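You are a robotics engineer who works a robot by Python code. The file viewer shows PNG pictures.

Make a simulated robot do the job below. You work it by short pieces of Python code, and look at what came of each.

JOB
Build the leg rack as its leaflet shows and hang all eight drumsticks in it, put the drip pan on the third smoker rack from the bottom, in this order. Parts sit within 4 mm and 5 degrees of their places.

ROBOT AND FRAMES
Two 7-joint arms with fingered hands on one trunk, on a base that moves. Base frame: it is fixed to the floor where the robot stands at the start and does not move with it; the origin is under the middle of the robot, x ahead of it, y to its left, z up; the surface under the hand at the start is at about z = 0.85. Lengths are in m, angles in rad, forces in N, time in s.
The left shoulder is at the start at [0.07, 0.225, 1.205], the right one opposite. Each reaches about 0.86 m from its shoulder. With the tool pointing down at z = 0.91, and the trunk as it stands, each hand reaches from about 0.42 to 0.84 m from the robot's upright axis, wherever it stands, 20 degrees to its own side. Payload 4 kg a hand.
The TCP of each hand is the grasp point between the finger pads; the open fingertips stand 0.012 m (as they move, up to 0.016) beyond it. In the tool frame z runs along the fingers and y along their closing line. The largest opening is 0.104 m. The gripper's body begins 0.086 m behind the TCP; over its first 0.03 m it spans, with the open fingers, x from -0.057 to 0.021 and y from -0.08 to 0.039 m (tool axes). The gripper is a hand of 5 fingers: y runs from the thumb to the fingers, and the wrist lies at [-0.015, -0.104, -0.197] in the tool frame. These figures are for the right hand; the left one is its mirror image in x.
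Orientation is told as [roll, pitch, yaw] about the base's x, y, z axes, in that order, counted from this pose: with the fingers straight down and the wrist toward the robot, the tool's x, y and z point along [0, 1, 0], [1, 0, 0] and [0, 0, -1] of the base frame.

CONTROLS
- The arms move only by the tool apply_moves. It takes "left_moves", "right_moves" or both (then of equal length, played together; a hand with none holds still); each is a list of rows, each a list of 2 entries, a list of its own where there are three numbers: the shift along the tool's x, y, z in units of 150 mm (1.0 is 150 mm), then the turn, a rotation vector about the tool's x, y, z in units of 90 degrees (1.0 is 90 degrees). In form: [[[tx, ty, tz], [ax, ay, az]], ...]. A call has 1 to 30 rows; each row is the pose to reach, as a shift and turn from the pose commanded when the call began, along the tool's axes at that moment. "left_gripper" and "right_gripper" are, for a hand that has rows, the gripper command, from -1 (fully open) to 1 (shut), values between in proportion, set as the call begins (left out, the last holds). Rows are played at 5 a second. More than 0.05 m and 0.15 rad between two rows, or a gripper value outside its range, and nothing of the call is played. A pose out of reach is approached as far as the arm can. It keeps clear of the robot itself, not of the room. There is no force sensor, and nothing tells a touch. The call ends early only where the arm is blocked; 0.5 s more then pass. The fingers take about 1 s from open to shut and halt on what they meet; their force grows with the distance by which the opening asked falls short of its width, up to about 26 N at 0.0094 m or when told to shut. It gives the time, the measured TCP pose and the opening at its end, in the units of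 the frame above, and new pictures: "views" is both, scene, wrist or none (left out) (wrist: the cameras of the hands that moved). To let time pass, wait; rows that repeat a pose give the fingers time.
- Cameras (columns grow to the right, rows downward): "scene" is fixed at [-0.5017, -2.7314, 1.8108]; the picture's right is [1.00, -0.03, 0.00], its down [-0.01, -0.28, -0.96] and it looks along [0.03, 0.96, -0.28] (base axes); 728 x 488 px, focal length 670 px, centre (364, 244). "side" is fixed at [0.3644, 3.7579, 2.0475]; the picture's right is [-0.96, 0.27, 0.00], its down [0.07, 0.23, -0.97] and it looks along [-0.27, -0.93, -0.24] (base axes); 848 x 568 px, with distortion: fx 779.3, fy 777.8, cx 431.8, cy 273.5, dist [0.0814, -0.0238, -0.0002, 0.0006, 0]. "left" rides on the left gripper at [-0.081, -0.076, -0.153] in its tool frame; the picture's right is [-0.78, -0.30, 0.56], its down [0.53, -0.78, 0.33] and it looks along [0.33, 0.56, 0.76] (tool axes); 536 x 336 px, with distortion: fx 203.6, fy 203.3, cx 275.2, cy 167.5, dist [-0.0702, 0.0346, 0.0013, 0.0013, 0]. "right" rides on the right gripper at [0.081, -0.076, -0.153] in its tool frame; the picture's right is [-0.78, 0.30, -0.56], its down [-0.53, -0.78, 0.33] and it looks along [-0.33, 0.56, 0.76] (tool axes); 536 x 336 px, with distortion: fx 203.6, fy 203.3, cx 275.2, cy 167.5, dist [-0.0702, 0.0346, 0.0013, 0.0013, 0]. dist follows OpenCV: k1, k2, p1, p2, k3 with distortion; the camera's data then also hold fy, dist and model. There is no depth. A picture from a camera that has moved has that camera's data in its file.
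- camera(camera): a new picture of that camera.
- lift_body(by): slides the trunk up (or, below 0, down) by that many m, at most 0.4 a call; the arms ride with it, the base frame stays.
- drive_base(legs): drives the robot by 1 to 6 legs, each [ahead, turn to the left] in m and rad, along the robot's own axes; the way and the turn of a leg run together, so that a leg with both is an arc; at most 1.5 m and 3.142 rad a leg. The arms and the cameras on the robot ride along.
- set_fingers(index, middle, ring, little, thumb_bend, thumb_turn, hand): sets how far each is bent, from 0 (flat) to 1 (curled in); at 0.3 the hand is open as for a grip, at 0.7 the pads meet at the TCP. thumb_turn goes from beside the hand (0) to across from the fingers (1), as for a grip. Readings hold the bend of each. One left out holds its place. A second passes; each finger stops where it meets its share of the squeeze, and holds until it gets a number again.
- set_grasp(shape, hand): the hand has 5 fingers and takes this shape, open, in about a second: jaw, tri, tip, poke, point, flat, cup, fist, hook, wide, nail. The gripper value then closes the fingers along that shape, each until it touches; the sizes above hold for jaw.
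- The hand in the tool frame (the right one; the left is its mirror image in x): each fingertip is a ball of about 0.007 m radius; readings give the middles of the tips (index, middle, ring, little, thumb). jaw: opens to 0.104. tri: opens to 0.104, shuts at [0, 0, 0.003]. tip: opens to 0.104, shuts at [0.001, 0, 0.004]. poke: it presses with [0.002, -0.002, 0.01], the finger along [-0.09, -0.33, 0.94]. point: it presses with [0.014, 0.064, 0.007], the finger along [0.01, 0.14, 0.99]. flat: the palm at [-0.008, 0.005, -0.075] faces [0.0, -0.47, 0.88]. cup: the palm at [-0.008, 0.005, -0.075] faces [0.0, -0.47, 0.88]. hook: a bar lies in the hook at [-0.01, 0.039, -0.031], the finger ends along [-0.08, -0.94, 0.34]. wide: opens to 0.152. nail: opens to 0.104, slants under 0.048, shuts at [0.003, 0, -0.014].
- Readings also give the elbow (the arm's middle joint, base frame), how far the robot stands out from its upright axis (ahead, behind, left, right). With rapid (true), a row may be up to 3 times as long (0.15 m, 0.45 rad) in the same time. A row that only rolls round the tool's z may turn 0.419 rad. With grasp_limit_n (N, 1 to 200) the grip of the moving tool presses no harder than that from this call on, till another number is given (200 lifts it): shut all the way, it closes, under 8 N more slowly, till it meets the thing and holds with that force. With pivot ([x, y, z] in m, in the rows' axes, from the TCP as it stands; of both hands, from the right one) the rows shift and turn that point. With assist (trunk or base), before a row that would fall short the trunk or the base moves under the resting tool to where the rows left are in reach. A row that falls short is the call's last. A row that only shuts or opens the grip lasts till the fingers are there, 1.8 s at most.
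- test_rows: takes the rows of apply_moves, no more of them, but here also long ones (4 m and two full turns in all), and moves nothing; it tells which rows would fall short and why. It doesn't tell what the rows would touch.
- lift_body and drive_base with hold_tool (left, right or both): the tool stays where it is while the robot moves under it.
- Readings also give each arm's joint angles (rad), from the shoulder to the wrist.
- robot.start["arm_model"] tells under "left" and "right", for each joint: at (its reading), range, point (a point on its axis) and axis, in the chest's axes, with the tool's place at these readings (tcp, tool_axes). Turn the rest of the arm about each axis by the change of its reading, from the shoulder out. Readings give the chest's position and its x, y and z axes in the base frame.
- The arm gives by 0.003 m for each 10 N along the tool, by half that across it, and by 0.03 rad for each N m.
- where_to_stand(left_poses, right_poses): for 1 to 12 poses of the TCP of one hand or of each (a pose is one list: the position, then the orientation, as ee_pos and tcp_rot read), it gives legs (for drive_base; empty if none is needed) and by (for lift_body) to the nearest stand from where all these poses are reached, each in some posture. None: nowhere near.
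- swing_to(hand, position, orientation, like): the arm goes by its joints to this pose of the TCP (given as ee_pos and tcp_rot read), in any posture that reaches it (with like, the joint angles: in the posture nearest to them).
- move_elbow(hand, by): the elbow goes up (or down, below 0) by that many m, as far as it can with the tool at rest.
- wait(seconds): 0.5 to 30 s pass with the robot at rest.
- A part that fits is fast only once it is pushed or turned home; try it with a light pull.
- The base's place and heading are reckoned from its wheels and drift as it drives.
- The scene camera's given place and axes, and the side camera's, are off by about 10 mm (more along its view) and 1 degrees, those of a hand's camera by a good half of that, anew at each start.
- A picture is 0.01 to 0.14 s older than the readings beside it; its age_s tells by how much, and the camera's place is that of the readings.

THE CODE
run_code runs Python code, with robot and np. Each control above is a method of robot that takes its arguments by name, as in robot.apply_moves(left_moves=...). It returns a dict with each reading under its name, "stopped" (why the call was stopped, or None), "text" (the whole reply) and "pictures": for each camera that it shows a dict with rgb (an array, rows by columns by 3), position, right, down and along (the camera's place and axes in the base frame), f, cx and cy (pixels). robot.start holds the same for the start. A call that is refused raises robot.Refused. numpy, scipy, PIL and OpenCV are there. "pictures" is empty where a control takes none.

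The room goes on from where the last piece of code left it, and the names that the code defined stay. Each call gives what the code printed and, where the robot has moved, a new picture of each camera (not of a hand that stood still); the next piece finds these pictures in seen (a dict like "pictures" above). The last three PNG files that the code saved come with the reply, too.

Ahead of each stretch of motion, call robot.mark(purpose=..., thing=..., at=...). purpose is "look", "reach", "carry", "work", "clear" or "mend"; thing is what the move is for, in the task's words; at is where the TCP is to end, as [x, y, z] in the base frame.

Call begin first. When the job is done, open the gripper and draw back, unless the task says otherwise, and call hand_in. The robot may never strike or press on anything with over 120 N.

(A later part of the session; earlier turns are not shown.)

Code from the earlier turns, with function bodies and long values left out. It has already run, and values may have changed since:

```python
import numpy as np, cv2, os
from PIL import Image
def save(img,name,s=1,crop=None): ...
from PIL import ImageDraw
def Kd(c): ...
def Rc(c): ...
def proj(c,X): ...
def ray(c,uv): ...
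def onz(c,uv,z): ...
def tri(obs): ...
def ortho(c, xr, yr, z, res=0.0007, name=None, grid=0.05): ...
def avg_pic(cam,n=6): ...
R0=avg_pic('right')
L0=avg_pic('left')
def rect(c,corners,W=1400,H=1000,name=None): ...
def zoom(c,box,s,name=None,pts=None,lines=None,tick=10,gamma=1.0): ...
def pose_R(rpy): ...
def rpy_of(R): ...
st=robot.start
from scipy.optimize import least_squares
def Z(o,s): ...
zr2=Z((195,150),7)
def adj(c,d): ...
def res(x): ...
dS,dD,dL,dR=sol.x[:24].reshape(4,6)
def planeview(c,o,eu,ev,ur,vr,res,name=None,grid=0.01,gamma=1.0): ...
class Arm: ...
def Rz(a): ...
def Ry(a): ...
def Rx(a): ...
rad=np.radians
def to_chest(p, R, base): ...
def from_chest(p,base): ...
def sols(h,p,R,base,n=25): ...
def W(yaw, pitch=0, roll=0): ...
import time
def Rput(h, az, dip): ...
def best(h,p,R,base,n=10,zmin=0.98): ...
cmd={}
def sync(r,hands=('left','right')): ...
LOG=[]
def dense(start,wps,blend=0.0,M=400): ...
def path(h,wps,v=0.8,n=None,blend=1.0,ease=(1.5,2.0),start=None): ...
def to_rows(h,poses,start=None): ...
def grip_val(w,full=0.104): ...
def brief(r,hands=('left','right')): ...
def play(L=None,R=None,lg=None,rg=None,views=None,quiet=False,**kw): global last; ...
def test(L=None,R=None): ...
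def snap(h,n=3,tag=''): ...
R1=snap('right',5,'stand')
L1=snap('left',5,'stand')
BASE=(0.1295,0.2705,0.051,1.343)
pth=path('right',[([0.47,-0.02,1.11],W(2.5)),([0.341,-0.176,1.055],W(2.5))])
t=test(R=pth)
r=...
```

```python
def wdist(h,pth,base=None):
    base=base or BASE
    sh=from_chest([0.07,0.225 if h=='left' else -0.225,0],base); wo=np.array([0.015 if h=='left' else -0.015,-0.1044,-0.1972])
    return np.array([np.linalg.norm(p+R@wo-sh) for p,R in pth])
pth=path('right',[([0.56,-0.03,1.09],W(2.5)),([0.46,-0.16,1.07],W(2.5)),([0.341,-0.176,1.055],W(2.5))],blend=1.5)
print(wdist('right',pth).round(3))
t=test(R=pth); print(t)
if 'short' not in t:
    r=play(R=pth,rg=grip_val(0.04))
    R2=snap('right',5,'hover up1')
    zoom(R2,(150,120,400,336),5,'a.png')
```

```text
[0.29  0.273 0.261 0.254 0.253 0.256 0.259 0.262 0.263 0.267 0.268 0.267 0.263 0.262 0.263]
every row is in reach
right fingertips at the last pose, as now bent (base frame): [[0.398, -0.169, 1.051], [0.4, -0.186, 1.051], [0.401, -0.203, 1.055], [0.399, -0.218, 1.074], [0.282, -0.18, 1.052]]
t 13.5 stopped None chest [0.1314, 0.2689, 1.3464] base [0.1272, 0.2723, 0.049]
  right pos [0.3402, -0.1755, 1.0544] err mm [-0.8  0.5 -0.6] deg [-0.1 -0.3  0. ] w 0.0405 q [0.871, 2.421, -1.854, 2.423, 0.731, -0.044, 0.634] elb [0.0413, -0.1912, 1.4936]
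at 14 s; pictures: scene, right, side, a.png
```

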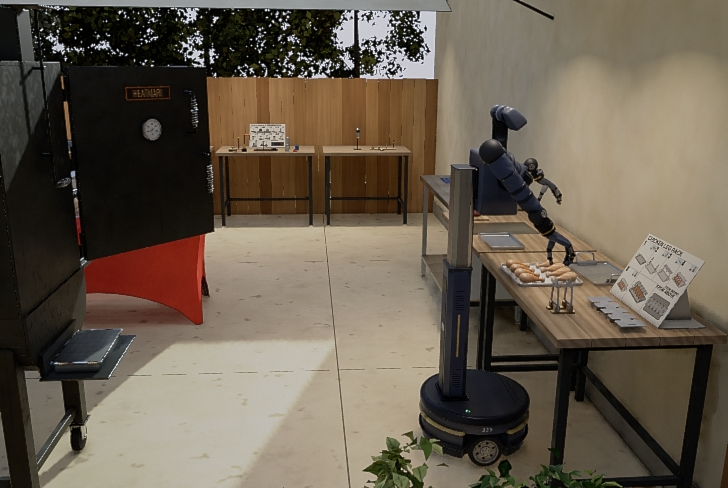

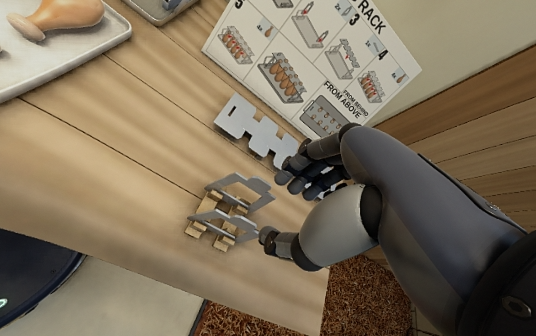

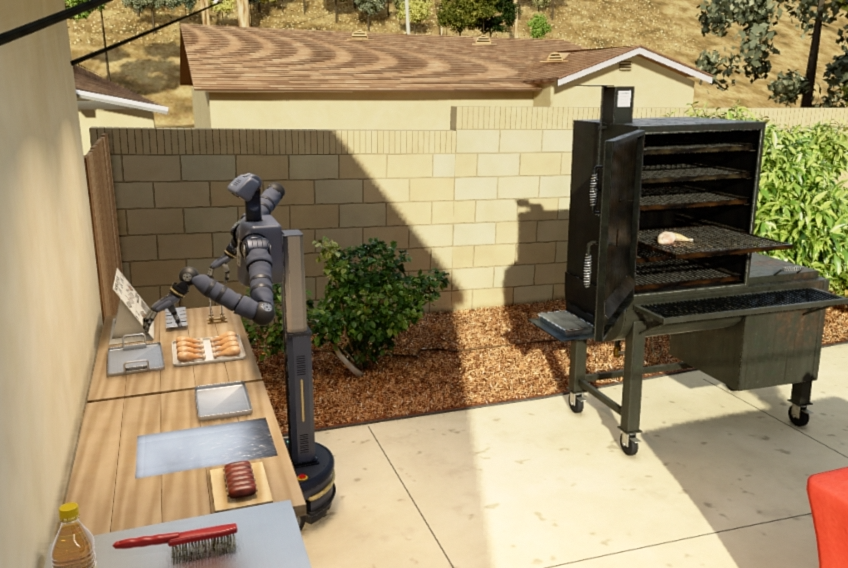

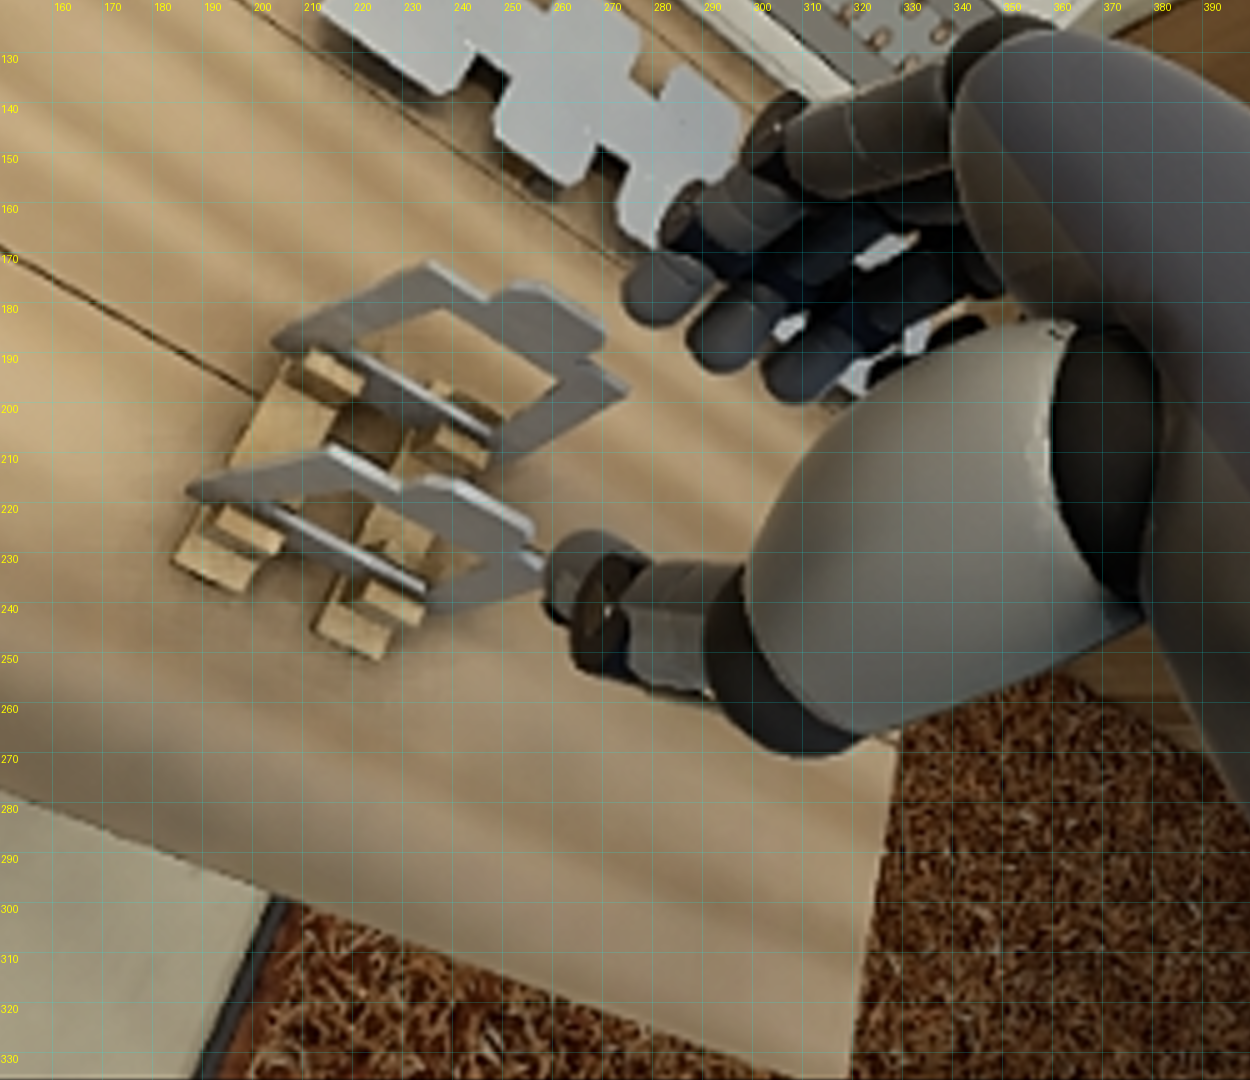

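```python
from scipy.ndimage import map_coordinates, gaussian_filter1d
from scipy.interpolate import PchipInterpolator
# ---- own-hand masks (True = usable)
def handmask(h):
    m=np.full((336,536),255,np.uint8)
    pol=np.array([(278,145),(300,128),(345,115),(400,128),(470,190),(536,222),(536,336),(400,336),(370,262),(325,276),(280,290),(238,294),(238,245),(283,235),(290,205),(268,190),(268,165)])
    if h=='left': pol=np.c_[559-pol[:,0],pol[:,1]]; pol[pol[:,0]<30,0]=0
    cv2.fillPoly(m,[pol.astype(np.int32)],0); return m>0
HM={h:handmask(h) for h in ('left','right')}
def chan(c,k):
    key='ch_'+k
    if key not in c:
        I=c['rgb'].astype(np.float32); s=I.sum(2)+30
        c[key]={'g':I.mean(2),'b':I[...,2],'rb':400*(I[...,0]-I[...,2])/s,'rg':900*(I[...,0]-I[...,1])/s}[k]
    return c[key]
def find(c,img,Pts,Pn,kind,rg=3.0,thr=3.0,mask=True,Pt=None):
    # Pts model points, Pn points a bit to the 'outside', Pt points a bit along the edge
    uv=proj(c,Pts); t=proj(c,Pt)-uv; t/=np.linalg.norm(t,axis=1)[:,None]+1e-12
    n=np.c_[-t[:,1],t[:,0]]; sg=np.sign(((proj(c,Pn)-uv)*n).sum(1)); n*=sg[:,None]
    H,Wd=img.shape
    ok=(uv[:,0]>5)&(uv[:,0]<Wd-6)&(uv[:,1]>5)&(uv[:,1]<H-6)
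    v=(Pts-c['position']); ok&=(v@Rc(c)[2])/np.linalg.norm(v,axis=1)>0.45
    if mask is True and c.get('h') in HM: mask=HM[c['h']]
    if isinstance(mask,np.ndarray): ok&=mask[np.clip(uv[:,1].round().astype(int),0,H-1),np.clip(uv[:,0].round().astype(int),0,Wd-1)]
    s=np.arange(-rg-2,rg+2.01,0.25); pr=0
    for a in (-1,0,1):
        q=uv[:,None,:]+s[None,:,None]*n[:,None,:]+a*t[:,None,:]
        pr=pr+map_coordinates(img,[q[...,1],q[...,0]],order=1,mode='nearest')/3
    if kind in('in','out','any'):
        d=gaussian_filter1d(pr,2.0,axis=1,order=1)*4; d={'in':-d,'out':d,'any':np.abs(d)}[kind]
    else:
        d=gaussian_filter1d(pr,2.8,axis=1,order=2)*16; d=d if kind=='dark' else -d
    d=d[:,8:-8]; s=s[8:-8]; i=d.argmax(1); ok&=(i>0)&(i<len(s)-1); i=np.clip(i,1,len(s)-2); k=np.arange(len(i))
    a,b,e=d[k,i-1],d[k,i],d[k,i+1]; off=s[i]+0.25*0.5*(a-e)/np.minimum(a-2*b+e,-1e-9); ok&=b>thr
    return np.where(ok)[0],(uv+off[:,None]*n)[ok],n[ok]
def polysamp(segs,ns):
    # segs: list of (a,b) 2D, outside to the right of a->b ; returns pts,out,along
    Pp=[];Nn=[];Tt=[]
    for (a,b),k in zip(segs,ns):
        a=np.array(a,float);b=np.array(b,float);t=(b-a)/np.linalg.norm(b-a); f=(np.arange(k)+1.0)/(k+1)
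        p=a+f[:,None]*(b-a); Pp.append(p); Nn.append(p+0.001*np.array([t[1],-t[0]])); Tt.append(p+0.001*t)
    return [np.vstack(x) for x in (Pp,Nn,Tt)]
def lift2(tr,o,e1,e2): return [np.array(o)+x[:,:1]*np.array(e1)+x[:,1:]*np.array(e2) for x in tr]
def plate_segs(d):
    w,l,pit,sw,web,sl=d; S=[];N=[]
    ys=np.array([-1.5,-.5,.5,1.5])*pit
    for sg in (1,-1):
        e=[-l]+[v for y in ys for v in (y-sw-0.004,y+sw+0.004)]+[l]
        for a,b in zip(e[::2],e[1::2]): S.append(((sg*w,sg*a),(sg*w,sg*b)));N.append(4)
        for y in ys:
            S+=[((sg*(w-0.009),sg*(y-sw)),(sg*web,sg*(y-sw))),((sg*web,sg*(y-sw)),(sg*web,sg*(y+sw))),((sg*web,sg*(y+sw)),(sg*(w-0.009),sg*(y+sw)))];N+=[2,2,2]
        S.append(((sg*w,sg*l),(-sg*w,sg*l)));N.append(10)
    return polysamp(S,N)
def slit_segs(d): return polysamp([((-0.013,s*d[5]),(0.013,s*d[5])) for s in (1,-1)],[4,4])
def frame(v):  # x,y,z,yaw[,roll,pitch]
    R=Rz(v[3]) if len(v)==4 else Rz(v[3])@Ry(v[5])@Rx(v[4]); return np.array(v[:3]),R
def m_plate(p,c): o,R=frame(p['plate']); return lift2(plate_segs(p['pld']),o,R[:,0],R[:,1])
def m_slit(p,c): o,R=frame(p['plate']); return lift2(slit_segs(p['pld']),o,R[:,0],R[:,1])
def m_plank(p,c):
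    z,yaw,x0,pit=p['table']; R=Rz(yaw)
    return lift2(polysamp([((x0+i*pit,-0.47),(x0+i*pit,0.66)) for i in range(4)],[56]*4),(0,0,z),R[:,0],R[:,1])
# drumstick: s from the knob's end
DS=np.array([0.016,0.024,0.037,0.050,0.064,0.078,0.092,0.104,0.112])
def drum_sil(o,ax,prof,c,ss=np.arange(0.018,0.112,0.005)):
    f=PchipInterpolator(DS,prof); r=f(ss); dr=f(ss,1); C=o+ss[:,None]*ax
    v=c['position']-C; va=v@ax; vp=v-va[:,None]*ax; dp=np.linalg.norm(vp,axis=1); e1=vp/dp[:,None]; e2=np.cross(ax,e1)
    ct=np.clip((r+dr*va)/dp,-0.95,0.95); stt=np.sqrt(1-ct**2); Pp=[];Nn=[];Tt=[]
    for sg in (1,-1):
        rd=ct[:,None]*e1+sg*stt[:,None]*e2; X=C+r[:,None]*rd; n=rd-dr[:,None]*ax; n/=np.linalg.norm(n,axis=1)[:,None]
        t=np.cross(n,X-c['position']); t/=np.linalg.norm(t,axis=1)[:,None]
        Pp.append(X);Nn.append(X+0.001*n);Tt.append(X+0.001*t)
    return [np.vstack(x) for x in (Pp,Nn,Tt)]
def drum_pose(p,i):
    x,y,yaw=p['d%d'%i]; z,inc=p['dz']; ax=np.array([np.cos(yaw)*np.cos(inc),np.sin(yaw)*np.cos(inc),np.sin(inc)])
    return np.array([x,y,z])-0.09*ax,ax
def m_drum(i): return lambda p,c: drum_sil(*drum_pose(p,i),p['prof'],c)
def m_sock(p,c):
    o,R=frame(p['pan']); sy,hw,hl=p['sock']
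    return lift2(polysamp([((-hl+0.004,s*sy+t*hw),(hl-0.004,s*sy+t*hw)) for s in (1,-1) for t in (1,-1)],[10]*4),o,R[:,0],R[:,1])
PAR=dict(heL=dL.copy(),heR=dR.copy(),odo=np.zeros(3),table=np.array([0.851,rad(2.5),0.372,0.128]),
  plate=np.array([0.5665,-0.238,0.874,rad(2.2)]),pld=np.array([0.05,0.165,0.063,0.009,0.020,0.148]),
  dz=np.array([0.882,0.12]),prof=np.array([7,7,10,14.3,19,22,23,21,16])/1000.,
  pan=np.array([0.716,0.303,0.876,rad(5.0)]),sock=np.array([0.148,0.0045,0.048]))
for i in range(4):
    PAR['d%d'%i]=np.array([0.519+0.0035*i,0.3945-0.0712*i,rad(2.5)]); PAR['d%d'%(i+4)]=np.array([0.310+0.0033*i,0.386-0.0712*i,rad(182.5)])
CAMN={'left':np.array([-0.081,-0.076,-0.153]),'right':np.array([0.081,-0.076,-0.153])}
def cam_of(c,p=None):
    p=p or PAR; d=p['he'+c['h'][0].upper()]+p.get('v%d'%c['id'],np.zeros(6))
    c2=adj({k:c[k] for k in c if k!='rgb' and not k.startswith('ch_')},d); c2['rgb']=c['rgb']
    if c['tag']=='start':
        B=Rz(p['odo'][2]); c2['position']=B@c2['position']+[p['odo'][0],p['odo'][1],0]
        for k in ('right','down','along'): c2[k]=B@c2[k]
    return c2
for i,c in enumerate(LOG): c['id']=i
def overlay(c,models,box,s,name,p=None,gamma=1.0):
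    p=p or PAR; cc=cam_of(c,p); I=zoom(c,box,s,tick=0,gamma=gamma); D=ImageDraw.Draw(I)
    for m in models:
        for u,v in proj(cc,m(p,cc)[0]):
            u=(u-int(box[0])+0.5)*s-0.5; v=(v-int(box[1])+0.5)*s-0.5; D.ellipse([u-1.2,v-1.2,u+1.2,v+1.2],fill=(255,0,0))
    if name: I.save(name)
    return I
def sheet(ims,name,cols=2):
    w=max(i.width for i in ims);h=max(i.height for i in ims);S=Image.new('RGB',(w*cols,h*int(np.ceil(len(ims)/cols))))
    for k,i in enumerate(ims): S.paste(i,((k%cols)*w,(k//cols)*h))
    S.save(name)
ALL=[m_plate,m_plank,m_sock]+[m_drum(i) for i in range(8)]
sheet([overlay(c,ALL,(0,0,536,336),1.4,None) for c in (L0,R0,R1,R2)],'a.png')
```

```text
at 14 s; pictures: a.png
```

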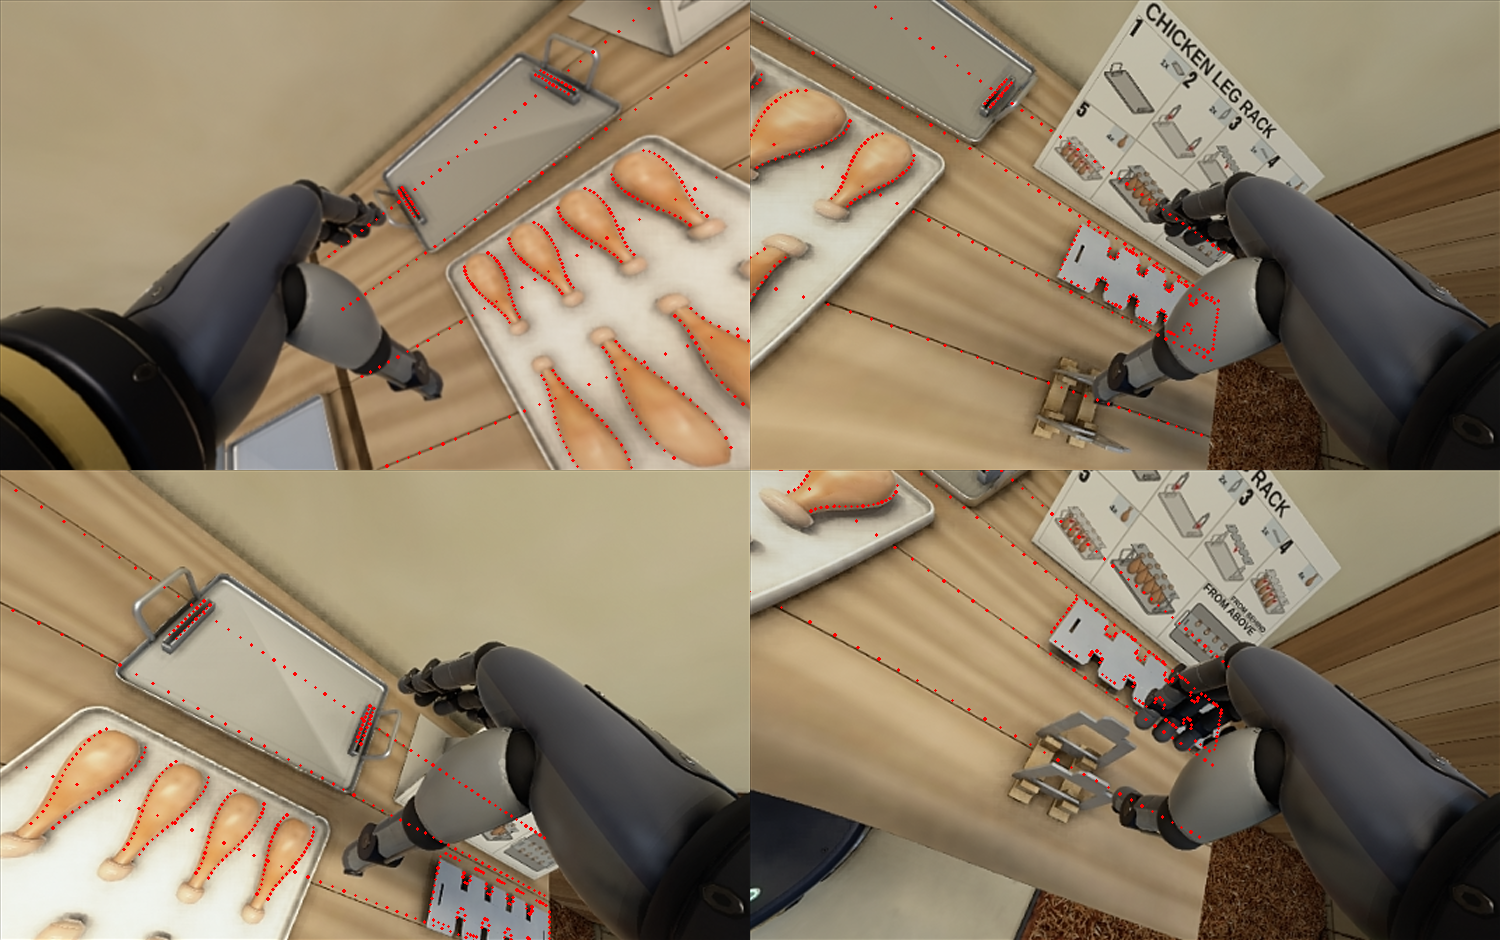

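```python
def wood_mask(c):
    if 'wm' not in c:
        I=cv2.medianBlur(c['rgb'],7).astype(float); rb=(I[...,0]-I[...,2])/(I.sum(2)+1)*3; rg=(I[...,0]-I[...,1])/(I.sum(2)+1)*3
        m=((rb>0.33)&(rb<0.62)&(rg>0.12)&(rg<0.27)&(I.mean(2)>70)).astype(np.uint8)
        c['wm']=(cv2.erode(m,np.ones((9,9),np.uint8))>0)&HM[c['h']]
    return c['wm']
PRI=dict(heL=(np.zeros(6),np.array([.004]*3+[.008]*3)),heR=(np.zeros(6),np.array([.004]*3+[.008]*3)),odo=(np.zeros(3),np.array([.01,.01,.02])),
  table=(PAR['table'].copy(),np.array([.004,.05,.02,.01])),pld=(PAR['pld'].copy(),np.array([.002,.003,.002,.002,.002,.003])),
  dz=(PAR['dz'].copy(),np.array([.01,.03])),prof=(PAR['prof'].copy(),np.ones(9)*.0015),sock=(PAR['sock'].copy(),np.array([.003,.001,.002])))
VS=np.array([.001]*3+[.002]*3)
def bundle(items,free,rgs=(4,2.5,1.5),pts=(),verbose=True,p=None,extra=None,vs=None):
    # items: (view,model,channel,kind,thr,sigma,mask); pts: (view,fn,uv,sigma)
    p=p if p is not None else PAR
    for k in free:
        if k[0]=='v' and k[1:].isdigit(): p.setdefault(k,np.zeros(6))
    sz=[len(p[k]) for k in free]; ix=np.r_[0,np.cumsum(sz)]
    def unp(x):
        q=dict(p)
        for k,a,b in zip(free,ix[:-1],ix[1:]): q[k]=x[a:b]
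        return q
    x00=np.concatenate([p[k] for k in free])
    for rg in rgs:
        ob=[]
        for c,m,ch,kind,thr,sig,mask in items:
            cc=cam_of(c,p); A,Bn,T=m(p,cc); i,uv,n=find(cc,chan(c,ch),A,Bn,kind,rg,thr,mask,T)
            if len(i): ob.append((c,m,i,uv,n,sig))
        def f(x,parts=False):
            q=unp(x); cs={}; ms={}; r=[]
            for c,m,i,uv,n,sig in ob:
                if c['id'] not in cs: cs[c['id']]=cam_of(c,q)
                cc=cs[c['id']]; r.append(((proj(cc,m(q,cc)[0][i])-uv)*n).sum(1)/sig)
            for c,fn,uv,sig in pts:
                if c['id'] not in cs: cs[c['id']]=cam_of(c,q)
                r.append((proj(cs[c['id']],fn(q))-np.array(uv)).ravel()/sig)
            if parts: return r
            r=[np.sign(a)*np.sqrt(4*np.log1p(a*a/4)) for a in r]
            for k,a,b in zip(free,ix[:-1],ix[1:]):
                if k in PRI: r.append((q[k]-PRI[k][0])/PRI[k][1])
                elif k[0]=='v' and k[1:].isdigit(): r.append(q[k]/(VS if vs is None else vs))
                else: r.append((q[k]-x00[a:b])/0.05)
            if extra: r.append(np.atleast_1d(extra(q)))
            return np.concatenate(r)
        s=least_squares(f,np.concatenate([p[k] for k in free]),x_scale=0.001,max_nfev=8,diff_step=None)
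        p.update({k:v.copy() for k,v in unp(s.x).items() if k in free})
    sd=np.sqrt(np.diag(np.linalg.inv(s.jac.T@s.jac)))
    if verbose:
        r=f(s.x,True); byv={}
        for o,a in zip(ob,r): byv.setdefault(o[0]['id'],[]).append(a*o[5])
        print({k:(len(np.concatenate(v)),round(float(np.median(np.abs(np.concatenate(v)))),2)) for k,v in byv.items()},[(a*o[3]).round(1) for o,a in zip(pts,r[len(ob):])])
        for k,a,b in zip(free,ix[:-1],ix[1:]):
            if verbose is True or k in verbose: print(k,p[k],'sd',(sd[a:b]*1000).round(1))
    return s
MD=[m_drum(i) for i in range(8)]
def std_items(c,plate=True,drums=range(8),sock=False):
    it=[(c,m_plank,'g','dark',2.5,0.5,wood_mask(c))]
    if plate: it+=[(c,m_plate,'b','in',8,0.6,True),(c,m_slit,'g','dark',8,0.6,True)]
    for i in drums: it.append((c,MD[i],'rb','in',4,0.8,True))
    if sock: it.append((c,m_sock,'g','bright',3,0.6,True))
    return it
PAR['odo']=np.array([-0.004,0.0,0.0])
items=[]
for c in LOG: items+=std_items(c,plate=c['h']=='right',drums=range(8) if c is not L1 else [])
t=time.time()
bundle(items,['heL','heR','odo','table','plate','pld','dz','prof']+['d%d'%i for i in range(8)]+['v%d'%c['id'] for c in LOG],rgs=(5,3,2))
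print(time.time()-t)
```

```text
{0: (269, 0.17), 1: (156, 0.1), 2: (263, 0.13), 3: (23, 0.04), 4: (114, 0.08)} []
heL [-0.0042 -0.0012 -0.0023  0.0066  0.0053 -0.0037] sd [2.9 3.  2.6 4.  4.5 3.4]
heR [-0.0022  0.0033  0.0054  0.0007 -0.0014  0.0123] sd [2.9 3.  2.6 2.6 2.9 2.9]
odo [-0.0054  0.001  -0.0062] sd [1.3 1.9 2.2]
table [0.8526 0.0444 0.3654 0.1301] sd [2.5 3.1 3.1 0.5]
plate [ 0.5569 -0.2408  0.8761  0.0429] sd [3.5 3.6 2.5 3.9]
pld [0.0502 0.1653 0.0641 0.0087 0.0203 0.1481] sd [0.3 0.8 0.4 0.2 0.3 0.8]
dz [0.8841 0.1753] sd [2.5 7.5]
prof [0.0074 0.0075 0.0095 0.0137 0.0186 0.0222 0.0232 0.0204 0.0158] sd [0.2 0.1 0.3 0.4 0.4 0.2 0.2 0.5 1. ]
d0 [0.5107 0.3938 0.042 ] sd [3.3 3.2 6.4]
d1 [0.5143 0.322  0.0389] sd [3.3 3.1 6.5]
d2 [0.5174 0.2506 0.0413] sd [3.2 3.1 6. ]
d3 [0.5209 0.1788 0.0358] sd [3.3 3.2 5.2]
d4 [0.3017 0.3847 3.181 ] sd [3.3 3.1 9.2]
d5 [0.3051 0.3132 3.1833] sd [3.3 3.1 7.6]
d6 [0.3086 0.242  3.1744] sd [ 3.4  3.2 10.5]
d7 [0.3143 0.1704 3.1839] sd [ 5.2  4.6 48.6]
v0 [-0.0003 -0.0001 -0.0002  0.0003  0.0002 -0.0005] sd [0.9 0.9 0.9 1.9 1.9 1.8]
v1 [ 0.0003 -0.     -0.0003  0.0002 -0.      0.0003] sd [0.9 0.9 0.8 1.8 1.8 1.7]
v2 [ 0.0001  0.      0.0004 -0.001  -0.0012  0.001 ] sd [0.9 0.9 0.8 1.8 1.7 1.5]
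v3 [0.     0.     0.0001 0.0002 0.0001 0.0002] sd [1.  0.9 0.9 1.9 1.9 1.8]
v4 [-0.0005  0.0002  0.0003  0.0009  0.0011 -0.0005] sd [0.9 1.  0.8 1.8 1.8 1.5]
47.23477053642273
at 14 s; pictures: none, as the robot has not moved
```

```python
AXN={'right':np.array([[-0.7757,0.2946,-0.5582],[-0.5344,-0.7771,0.3325],[-0.3358,0.5562,0.7602]])}
AXN['left']=np.array([[-0.7757,-0.2946,0.5582],[0.5344,-0.7771,0.3325],[0.3358,0.5562,0.7602]])
CAMN={'right':np.array([0.0813,-0.0762,-0.1527]),'left':np.array([-0.0813,-0.0762,-0.1527])}
def toolcam(h,p=None):
    p=p or PAR; c=dict(position=CAMN[h],right=AXN[h][0],down=AXN[h][1],along=AXN[h][2],f=203.6,fy=203.3,cx=275.2,cy=167.5,dist=R0['dist'],h=h)
    return adj(c,p['he'+h[0].upper()])
def tool_of(c,p=None):
    cc=cam_of(c,p); tc=toolcam(c['h'],p); R=Rc(cc).T@Rc(tc); return cc['position']-R@tc['position'],R
TIPOBS=[('right',R2['tips'][0],(280.6,178.0),1.2),('right',R2['tips'][1],(293.6,187.3),1.2),('right',R2['tips'][2],(308.6,193.6),1.2),('right',R2['tips'][4],(266.6,234.5),3),
 ('right',R1['tips'][0],(290.3,153),1.2),('right',R1['tips'][1],(302,162),1.2),('right',R1['tips'][2],(315.3,168.6),1.2),('right',R1['tips'][4],(253,278),3),
 ('left',L1['tips'][0],(269.5,154.7),1.2),('left',L1['tips'][1],(257.5,163),1.2),('left',L1['tips'][2],(244,169),1.2),('left',L1['tips'][4],(306,274),3)]
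def tipres(q): 
    tc={h:toolcam(h,q) for h in ('left','right')}
    return np.concatenate([(proj(tc[h],t)-uv)/s/1.5 for h,t,uv,s in TIPOBS])
print(tipres(PAR).reshape(-1,2).round(1).T)
import os; print(os.cpu_count())
bundle(items,['heL','heR','odo','table','plate','pld','dz','prof']+['d%d'%i for i in range(8)]+['v%d'%c['id'] for c in LOG],rgs=(2,),extra=tipres,verbose=['heL','heR','odo','table','plate','d0','d3'])
print(tipres(PAR).reshape(-1,2).round(1).T)
z2=Z((150,120),5); cR2=cam_of(R2); cR0=cam_of(R0)
print('near tab L',tri([(cR2,z2(455,485)),(cR0,zr2(415,1190))]))
print('near shoulder L',tri([(cR2,z2(330,447)),(cR0,zr2(268,1132))]))
print('near foot L',tri([(cR2,z2(190,490)),(cR0,zr2(72,1035))]))
print('far foot L',tri([(cR2,z2(275,343)),(cR0,zr2(152,800))]))
print(tool_of(R2)[0],R2['cmd'][0])
```

```text
[[-1.5 -0.9 -1.1 -0.5 -1.5 -1.6 -1.4 -0.1  0.2  0.9  1.  -0.1]
 [-0.8 -0.8 -0.7 -0.4 -0.  -0.3 -0.1 -1.2  0.7  0.4  0.5 -0.6]]
2
{0: (269, 0.17), 1: (158, 0.1), 2: (263, 0.13), 3: (23, 0.03), 4: (114, 0.08)} []
heL [-0.0034 -0.0005  0.0001  0.007   0.0053 -0.0033] sd [1.4 1.2 1.9 3.9 4.3 2.8]
heR [-0.0042  0.0026  0.0074  0.0007 -0.0008  0.0128] sd [0.9 0.8 1.8 2.6 2.8 2.3]
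odo [-0.0053  0.0015 -0.0064] sd [1.3 1.8 2.2]
table [0.8508 0.0449 0.3664 0.1299] sd [2.  2.5 1.4 0.5]
plate [ 0.5577 -0.2389  0.8742  0.0434] sd [2.  1.9 2.  3.4]
d0 [0.5112 0.3949 0.0423] sd [1.9 1.4 6.1]
d3 [0.5215 0.1802 0.0361] sd [1.9 1.3 4.9]
[[-0.3  0.4  0.2 -0.  -0.3 -0.4 -0.2  0.4 -0.3  0.4  0.4 -0.2]
 [-0.3 -0.3 -0.1 -0.   0.3  0.1  0.3 -0.7  0.2 -0.   0.2 -0.4]]
near tab L (array([ 0.3339, -0.1691,  0.9899]), [array([-0.6,  0.1]), array([ 0.5, -0.1])])
near shoulder L (array([ 0.3334, -0.1454,  0.9693]), [array([-0.1,  0. ]), array([ 0.1, -0. ])])
near foot L (array([ 0.3319, -0.1359,  0.8687]), [array([ 0.1, -0. ]), array([-0.1,  0. ])])
far foot L (array([ 0.3881, -0.1336,  0.8609]), [array([-0.2,  0. ]), array([ 0.2, -0. ])])
[ 0.3394 -0.175   1.0544] [ 0.341 -0.176  1.055]
at 14 s; pictures: none, as the robot has not moved
```

```python
eu=Rz(0.044)@[0,-1,0]
a=planeview(cR2,(0.3325,-0.1815,0.85),eu,(0,0,1),(-0.06,0.06),(-0.005,0.15),0.0002)
b=planeview(cR2,(0.3895,-0.179,0.85),eu,(0,0,1),(-0.06,0.06),(-0.005,0.15),0.0002)
sheet([a,b],'a.png')
zoom(R2,(180,165,285,255),12,'b.png')
```

```text
at 14 s; pictures: a.png, b.png
```

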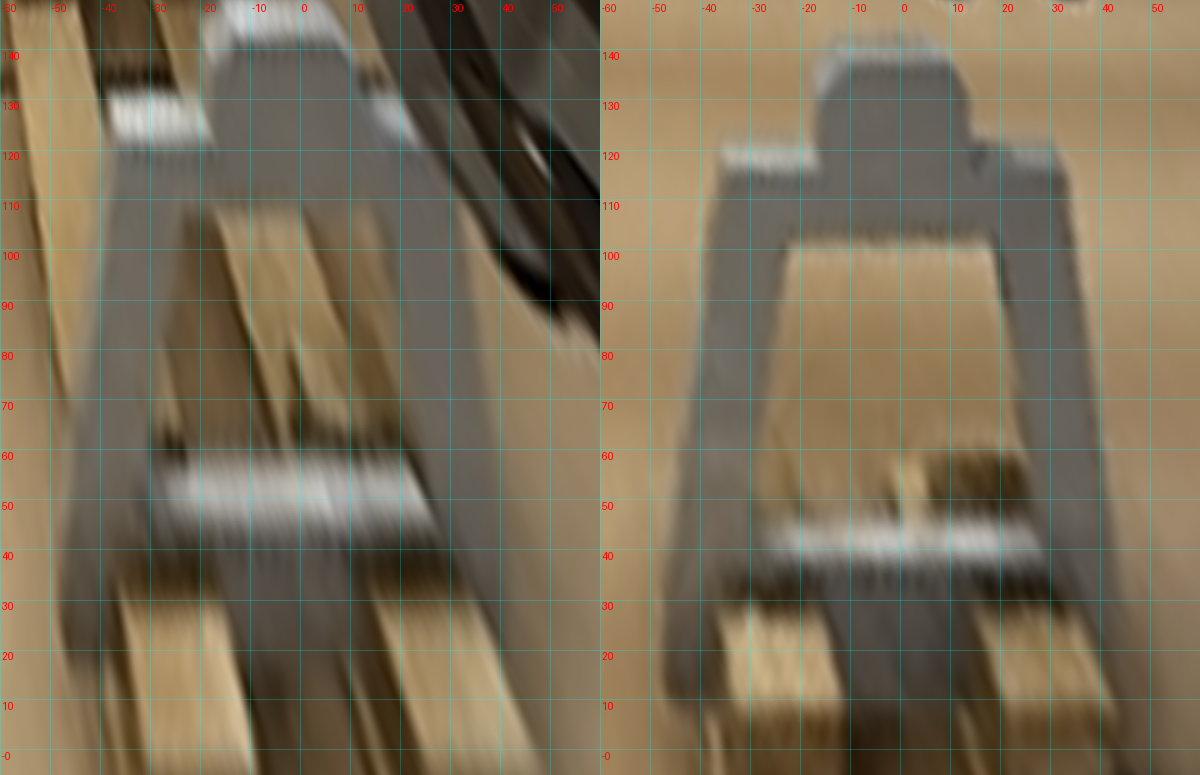

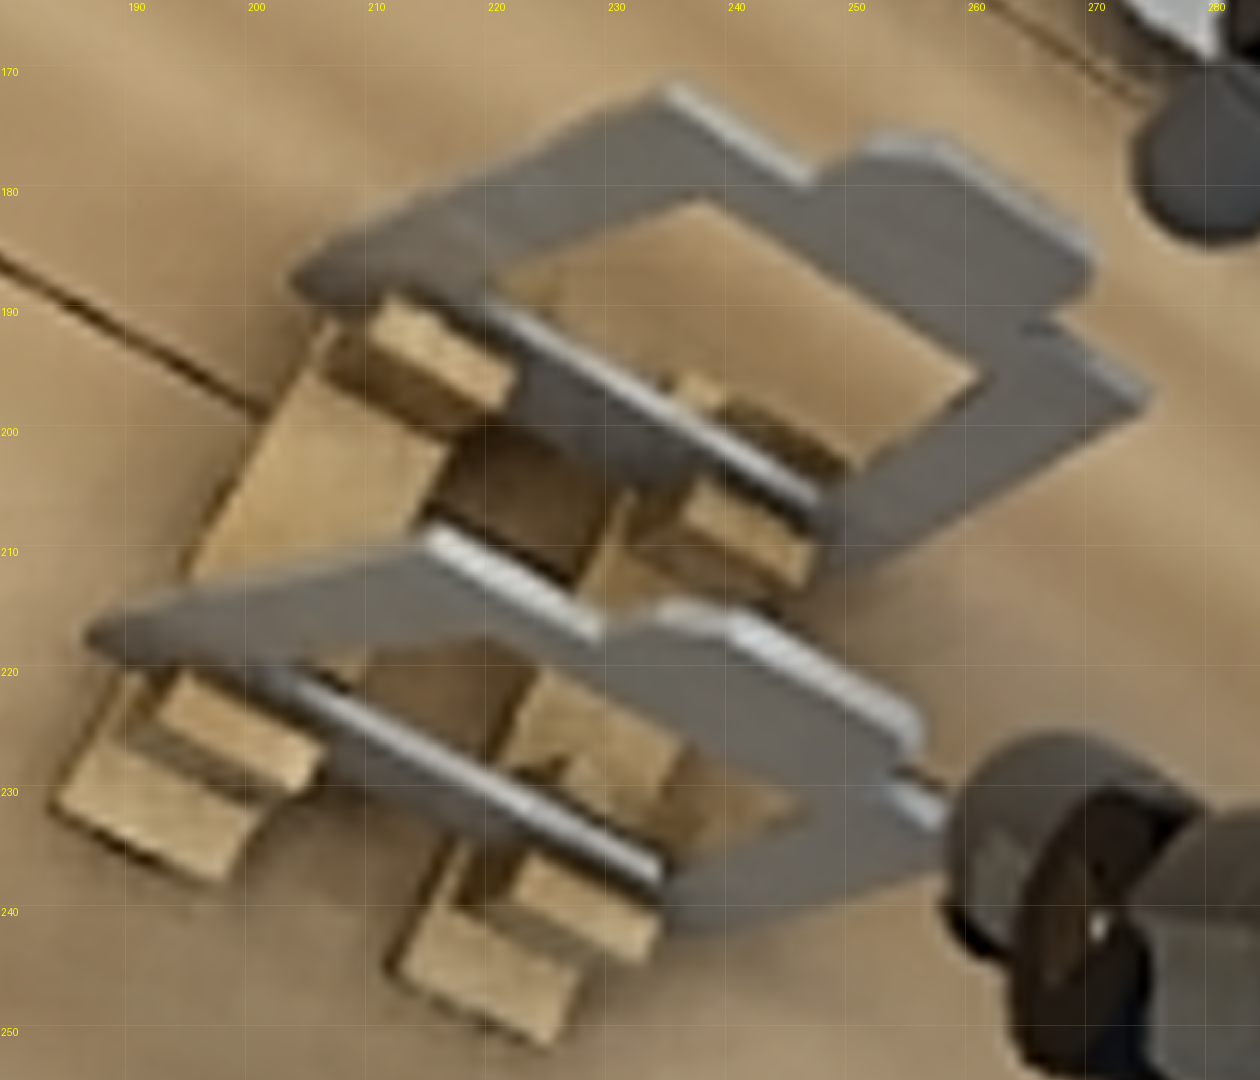

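```python
G1=np.array([0.3347,-0.1737,0.966])
r=play(R=path('right',[([0.3347,-0.1737,1.02],W(2.5)),(G1,W(2.5))],v=0.45),rg=grip_val(0.022))
R3=snap('right',3,'at up1')
r=play(R=[cmd['right']],rg=1.0)
print(r['right_fingertips'],r['right_bend'])
R4=snap('right',3,'grip up1')
sheet([zoom(c,(150,110,350,290),3.5) for c in (R3,R4)],'a.png')
```

```text
t 15.2 stopped None chest [0.1313, 0.269, 1.3464] base [0.1272, 0.2723, 0.049]
  right pos [0.3349, -0.174, 0.9652] err mm [ 0.2 -0.3 -0.8] deg [ 0.  -0.2  0. ] w 0.0233 q [1.319, 2.314, -2.288, 2.276, 0.55, -0.173, 0.571] elb [0.0157, -0.2125, 1.3848]
t 16.9 stopped None chest [0.1314, 0.2688, 1.3464] base [0.1272, 0.2723, 0.049]
  right pos [0.335, -0.1744, 0.9651] err mm [ 0.3 -0.7 -0.9] deg [ 0.1 -0.1  0.2] w 0.0 q [1.318, 2.314, -2.286, 2.276, 0.55, -0.171, 0.569] elb [0.0157, -0.2125, 1.3848]
[[0.0115, 0.0039, 0.0033], [-0.0106, 0.0047, 0.0043], [-0.0272, 0.0052, 0.0003], [-0.043, 0.0041, -0.0126], [0.0013, -0.0066, 0.0022]] [0.7, 0.71, 0.71, 0.71, 0.69, 1.0]
at 17 s; pictures: scene, right, side, a.png
```

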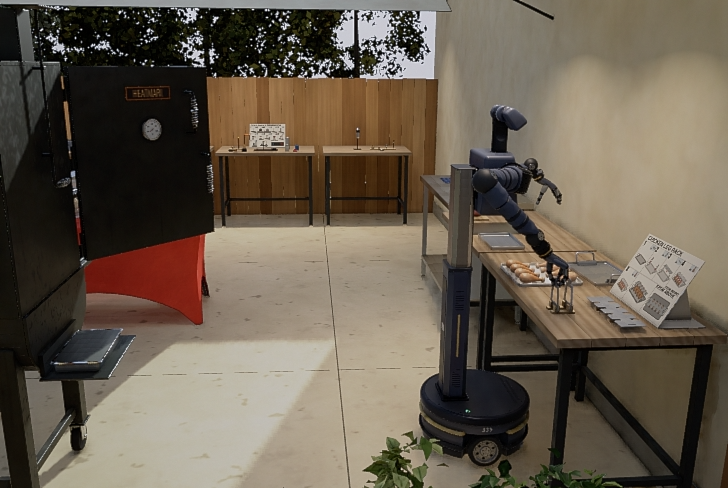

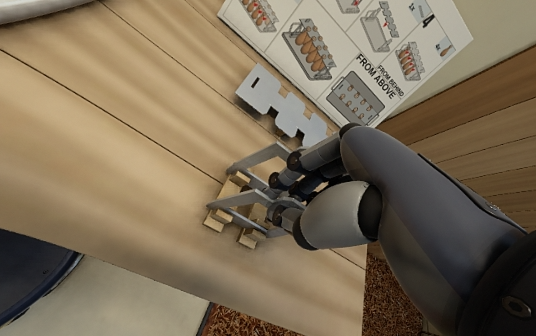

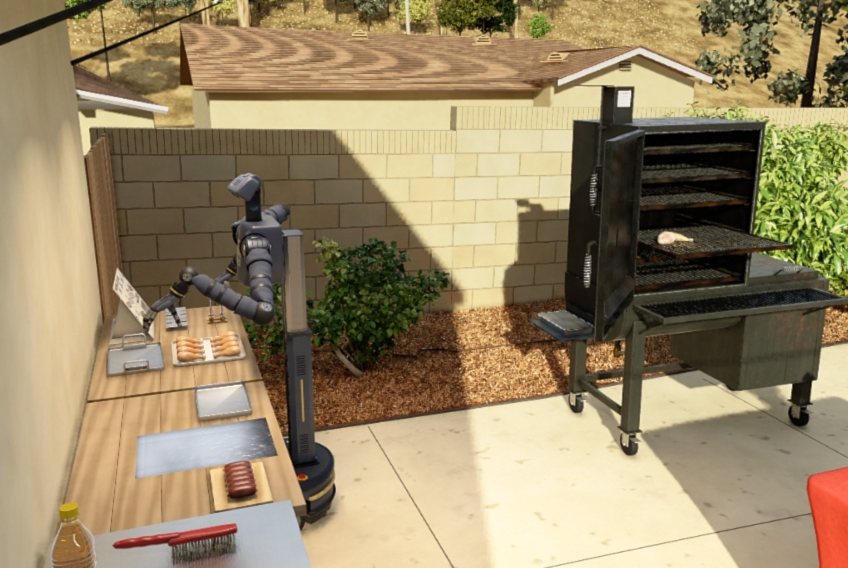

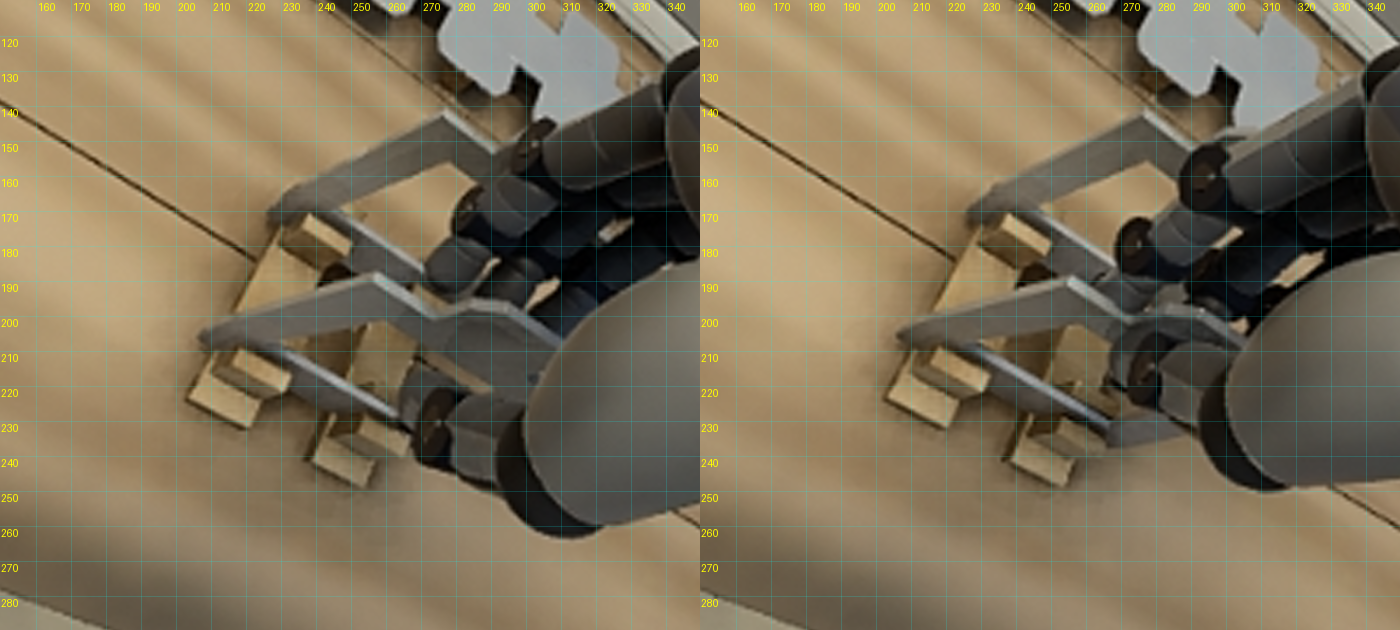

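```python
robot.mark(purpose='carry',thing='first upright into the left socket of the drip pan',at=[0.70,0.448,0.963])
r=play(R=path('right',[(G1+[0,0,0.075],W(2.5))],v=0.35))
print(r['right_fingertips'],r['right_bend'])
R5=snap('right',3,'lift up1')
sheet([zoom(c,(190,170,310,260),6) for c in (R4,R5)],'a.png')
```

```text
t 18.4 stopped None chest [0.1313, 0.2688, 1.3464] base [0.1272, 0.2723, 0.049]
  right pos [0.3358, -0.1753, 1.0402] err mm [ 1.1 -1.6 -0.8] deg [-0.1 -0.   0.1] w 0.0 q [0.942, 2.403, -1.929, 2.41, 0.693, -0.073, 0.621] elb [0.0334, -0.1963, 1.4762]
[[0.0079, 0.0008, 0.0025], [-0.0117, 0.0004, 0.0008], [-0.0255, -0.0002, -0.0023], [-0.0425, 0.006, -0.0116], [-0.0002, 0.0098, -0.0039]] [0.72, 0.72, 0.72, 0.71, 0.8, 1.0]
at 19 s; pictures: scene, right, side, a.png
```

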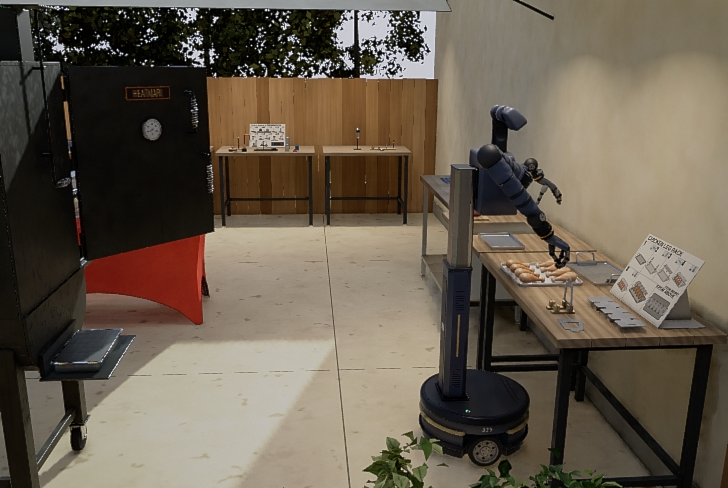

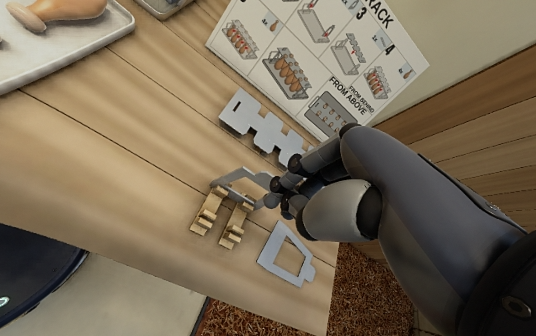

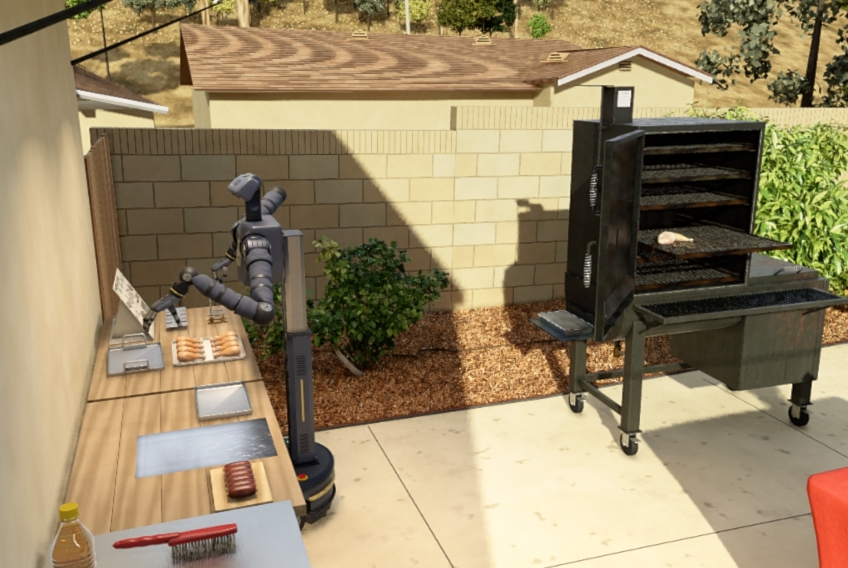

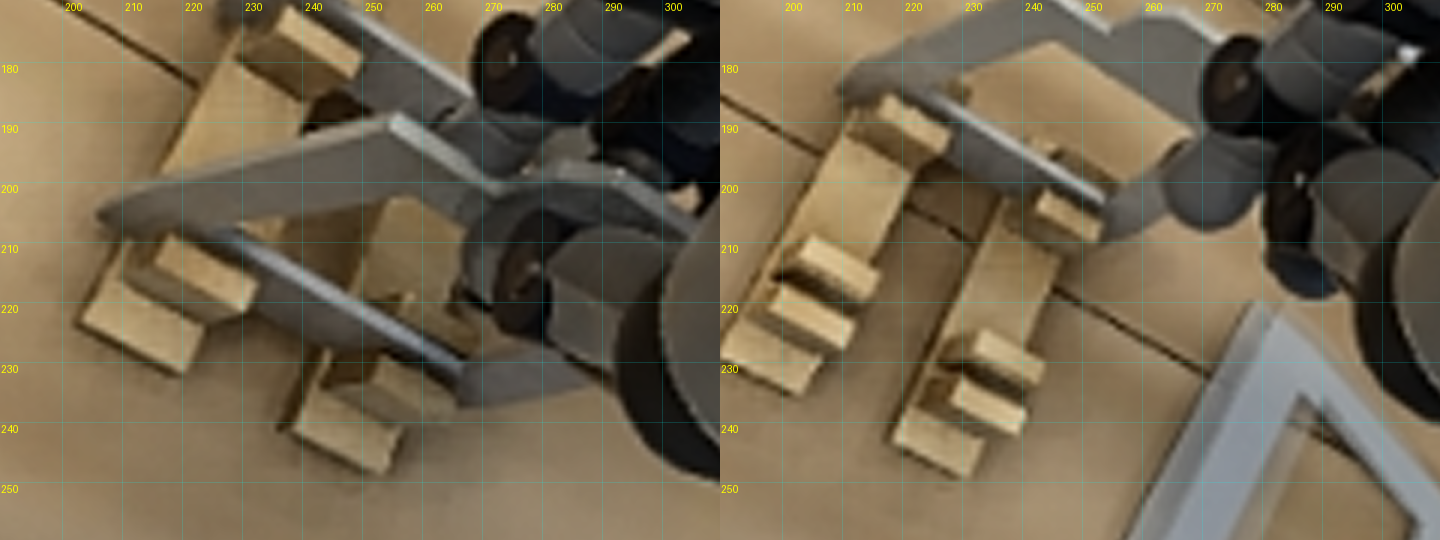

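```python
for i,c in enumerate(LOG): c['id']=i
cR5=cam_of(R5)
ortho(cR5,(0.24,0.46),(-0.48,-0.12),0.854,0.0003,'a.png',0.02)
zoom(R5,(245,150,345,300),7,'b.png')
```

```text
at 19 s; pictures: a.png, b.png
```

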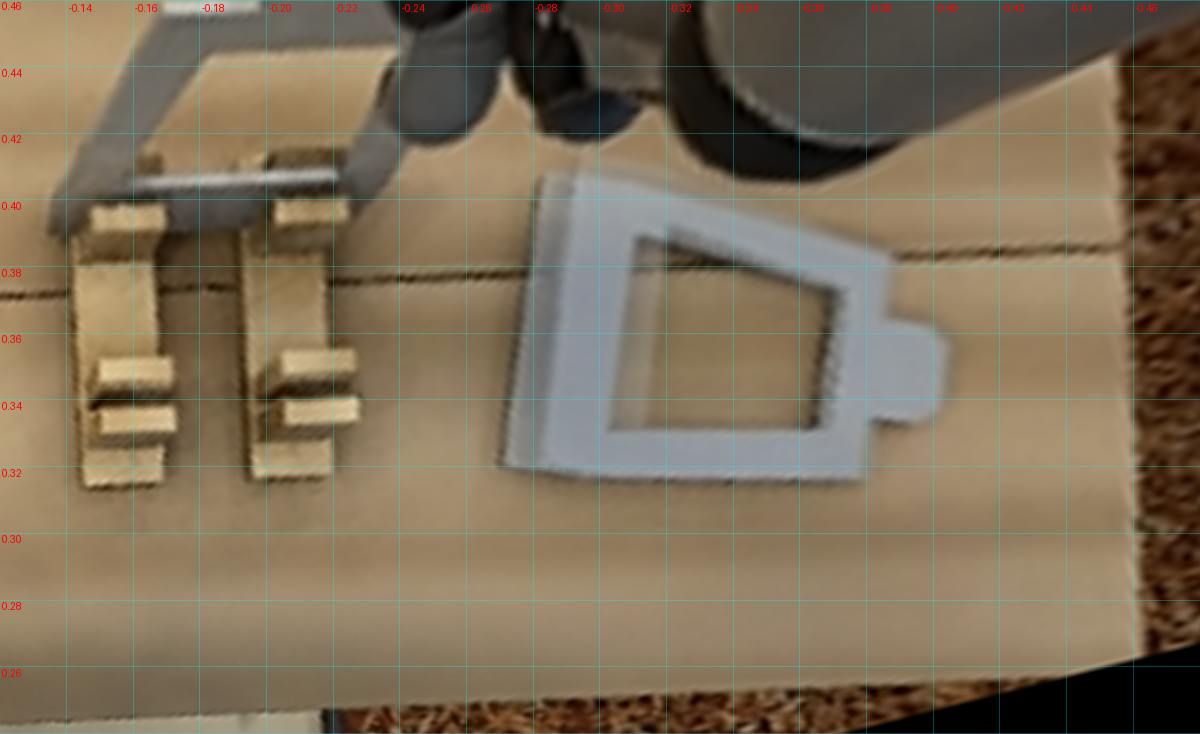

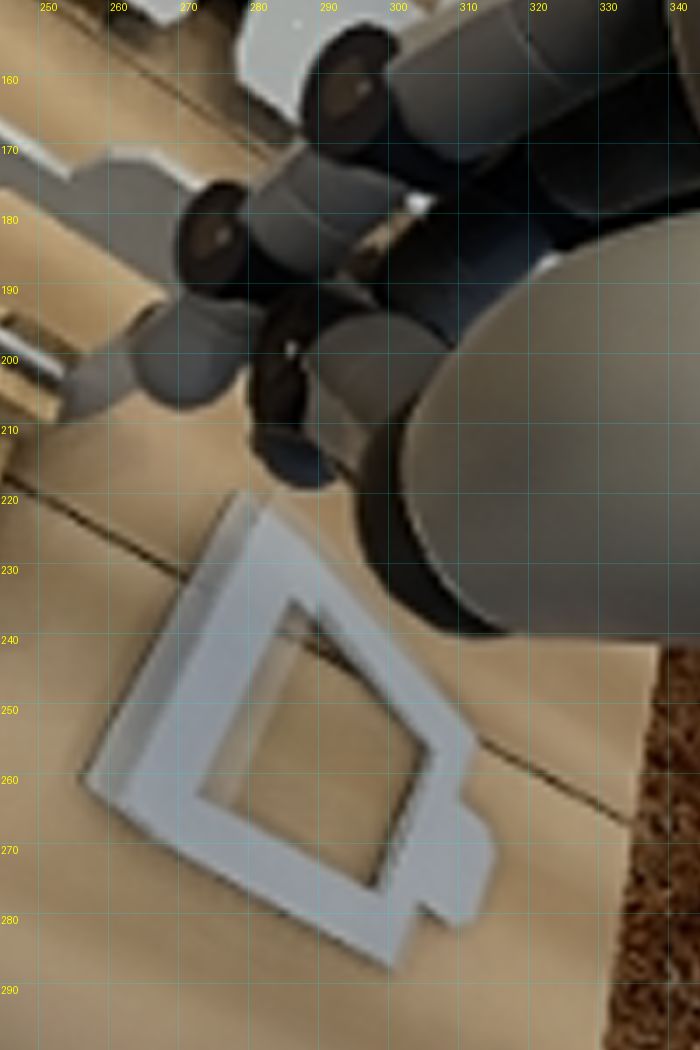

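```python
LOG.pop(); R5=snap('right',4,'lift up1')
for i,c in enumerate(LOG): c['id']=i
cR5=cam_of(R5)
ortho(cR5,(0.29,0.43),(-0.43,-0.25),0.854,0.00018,'a.png',0.01)
```

```text
at 19 s; pictures: a.png
```

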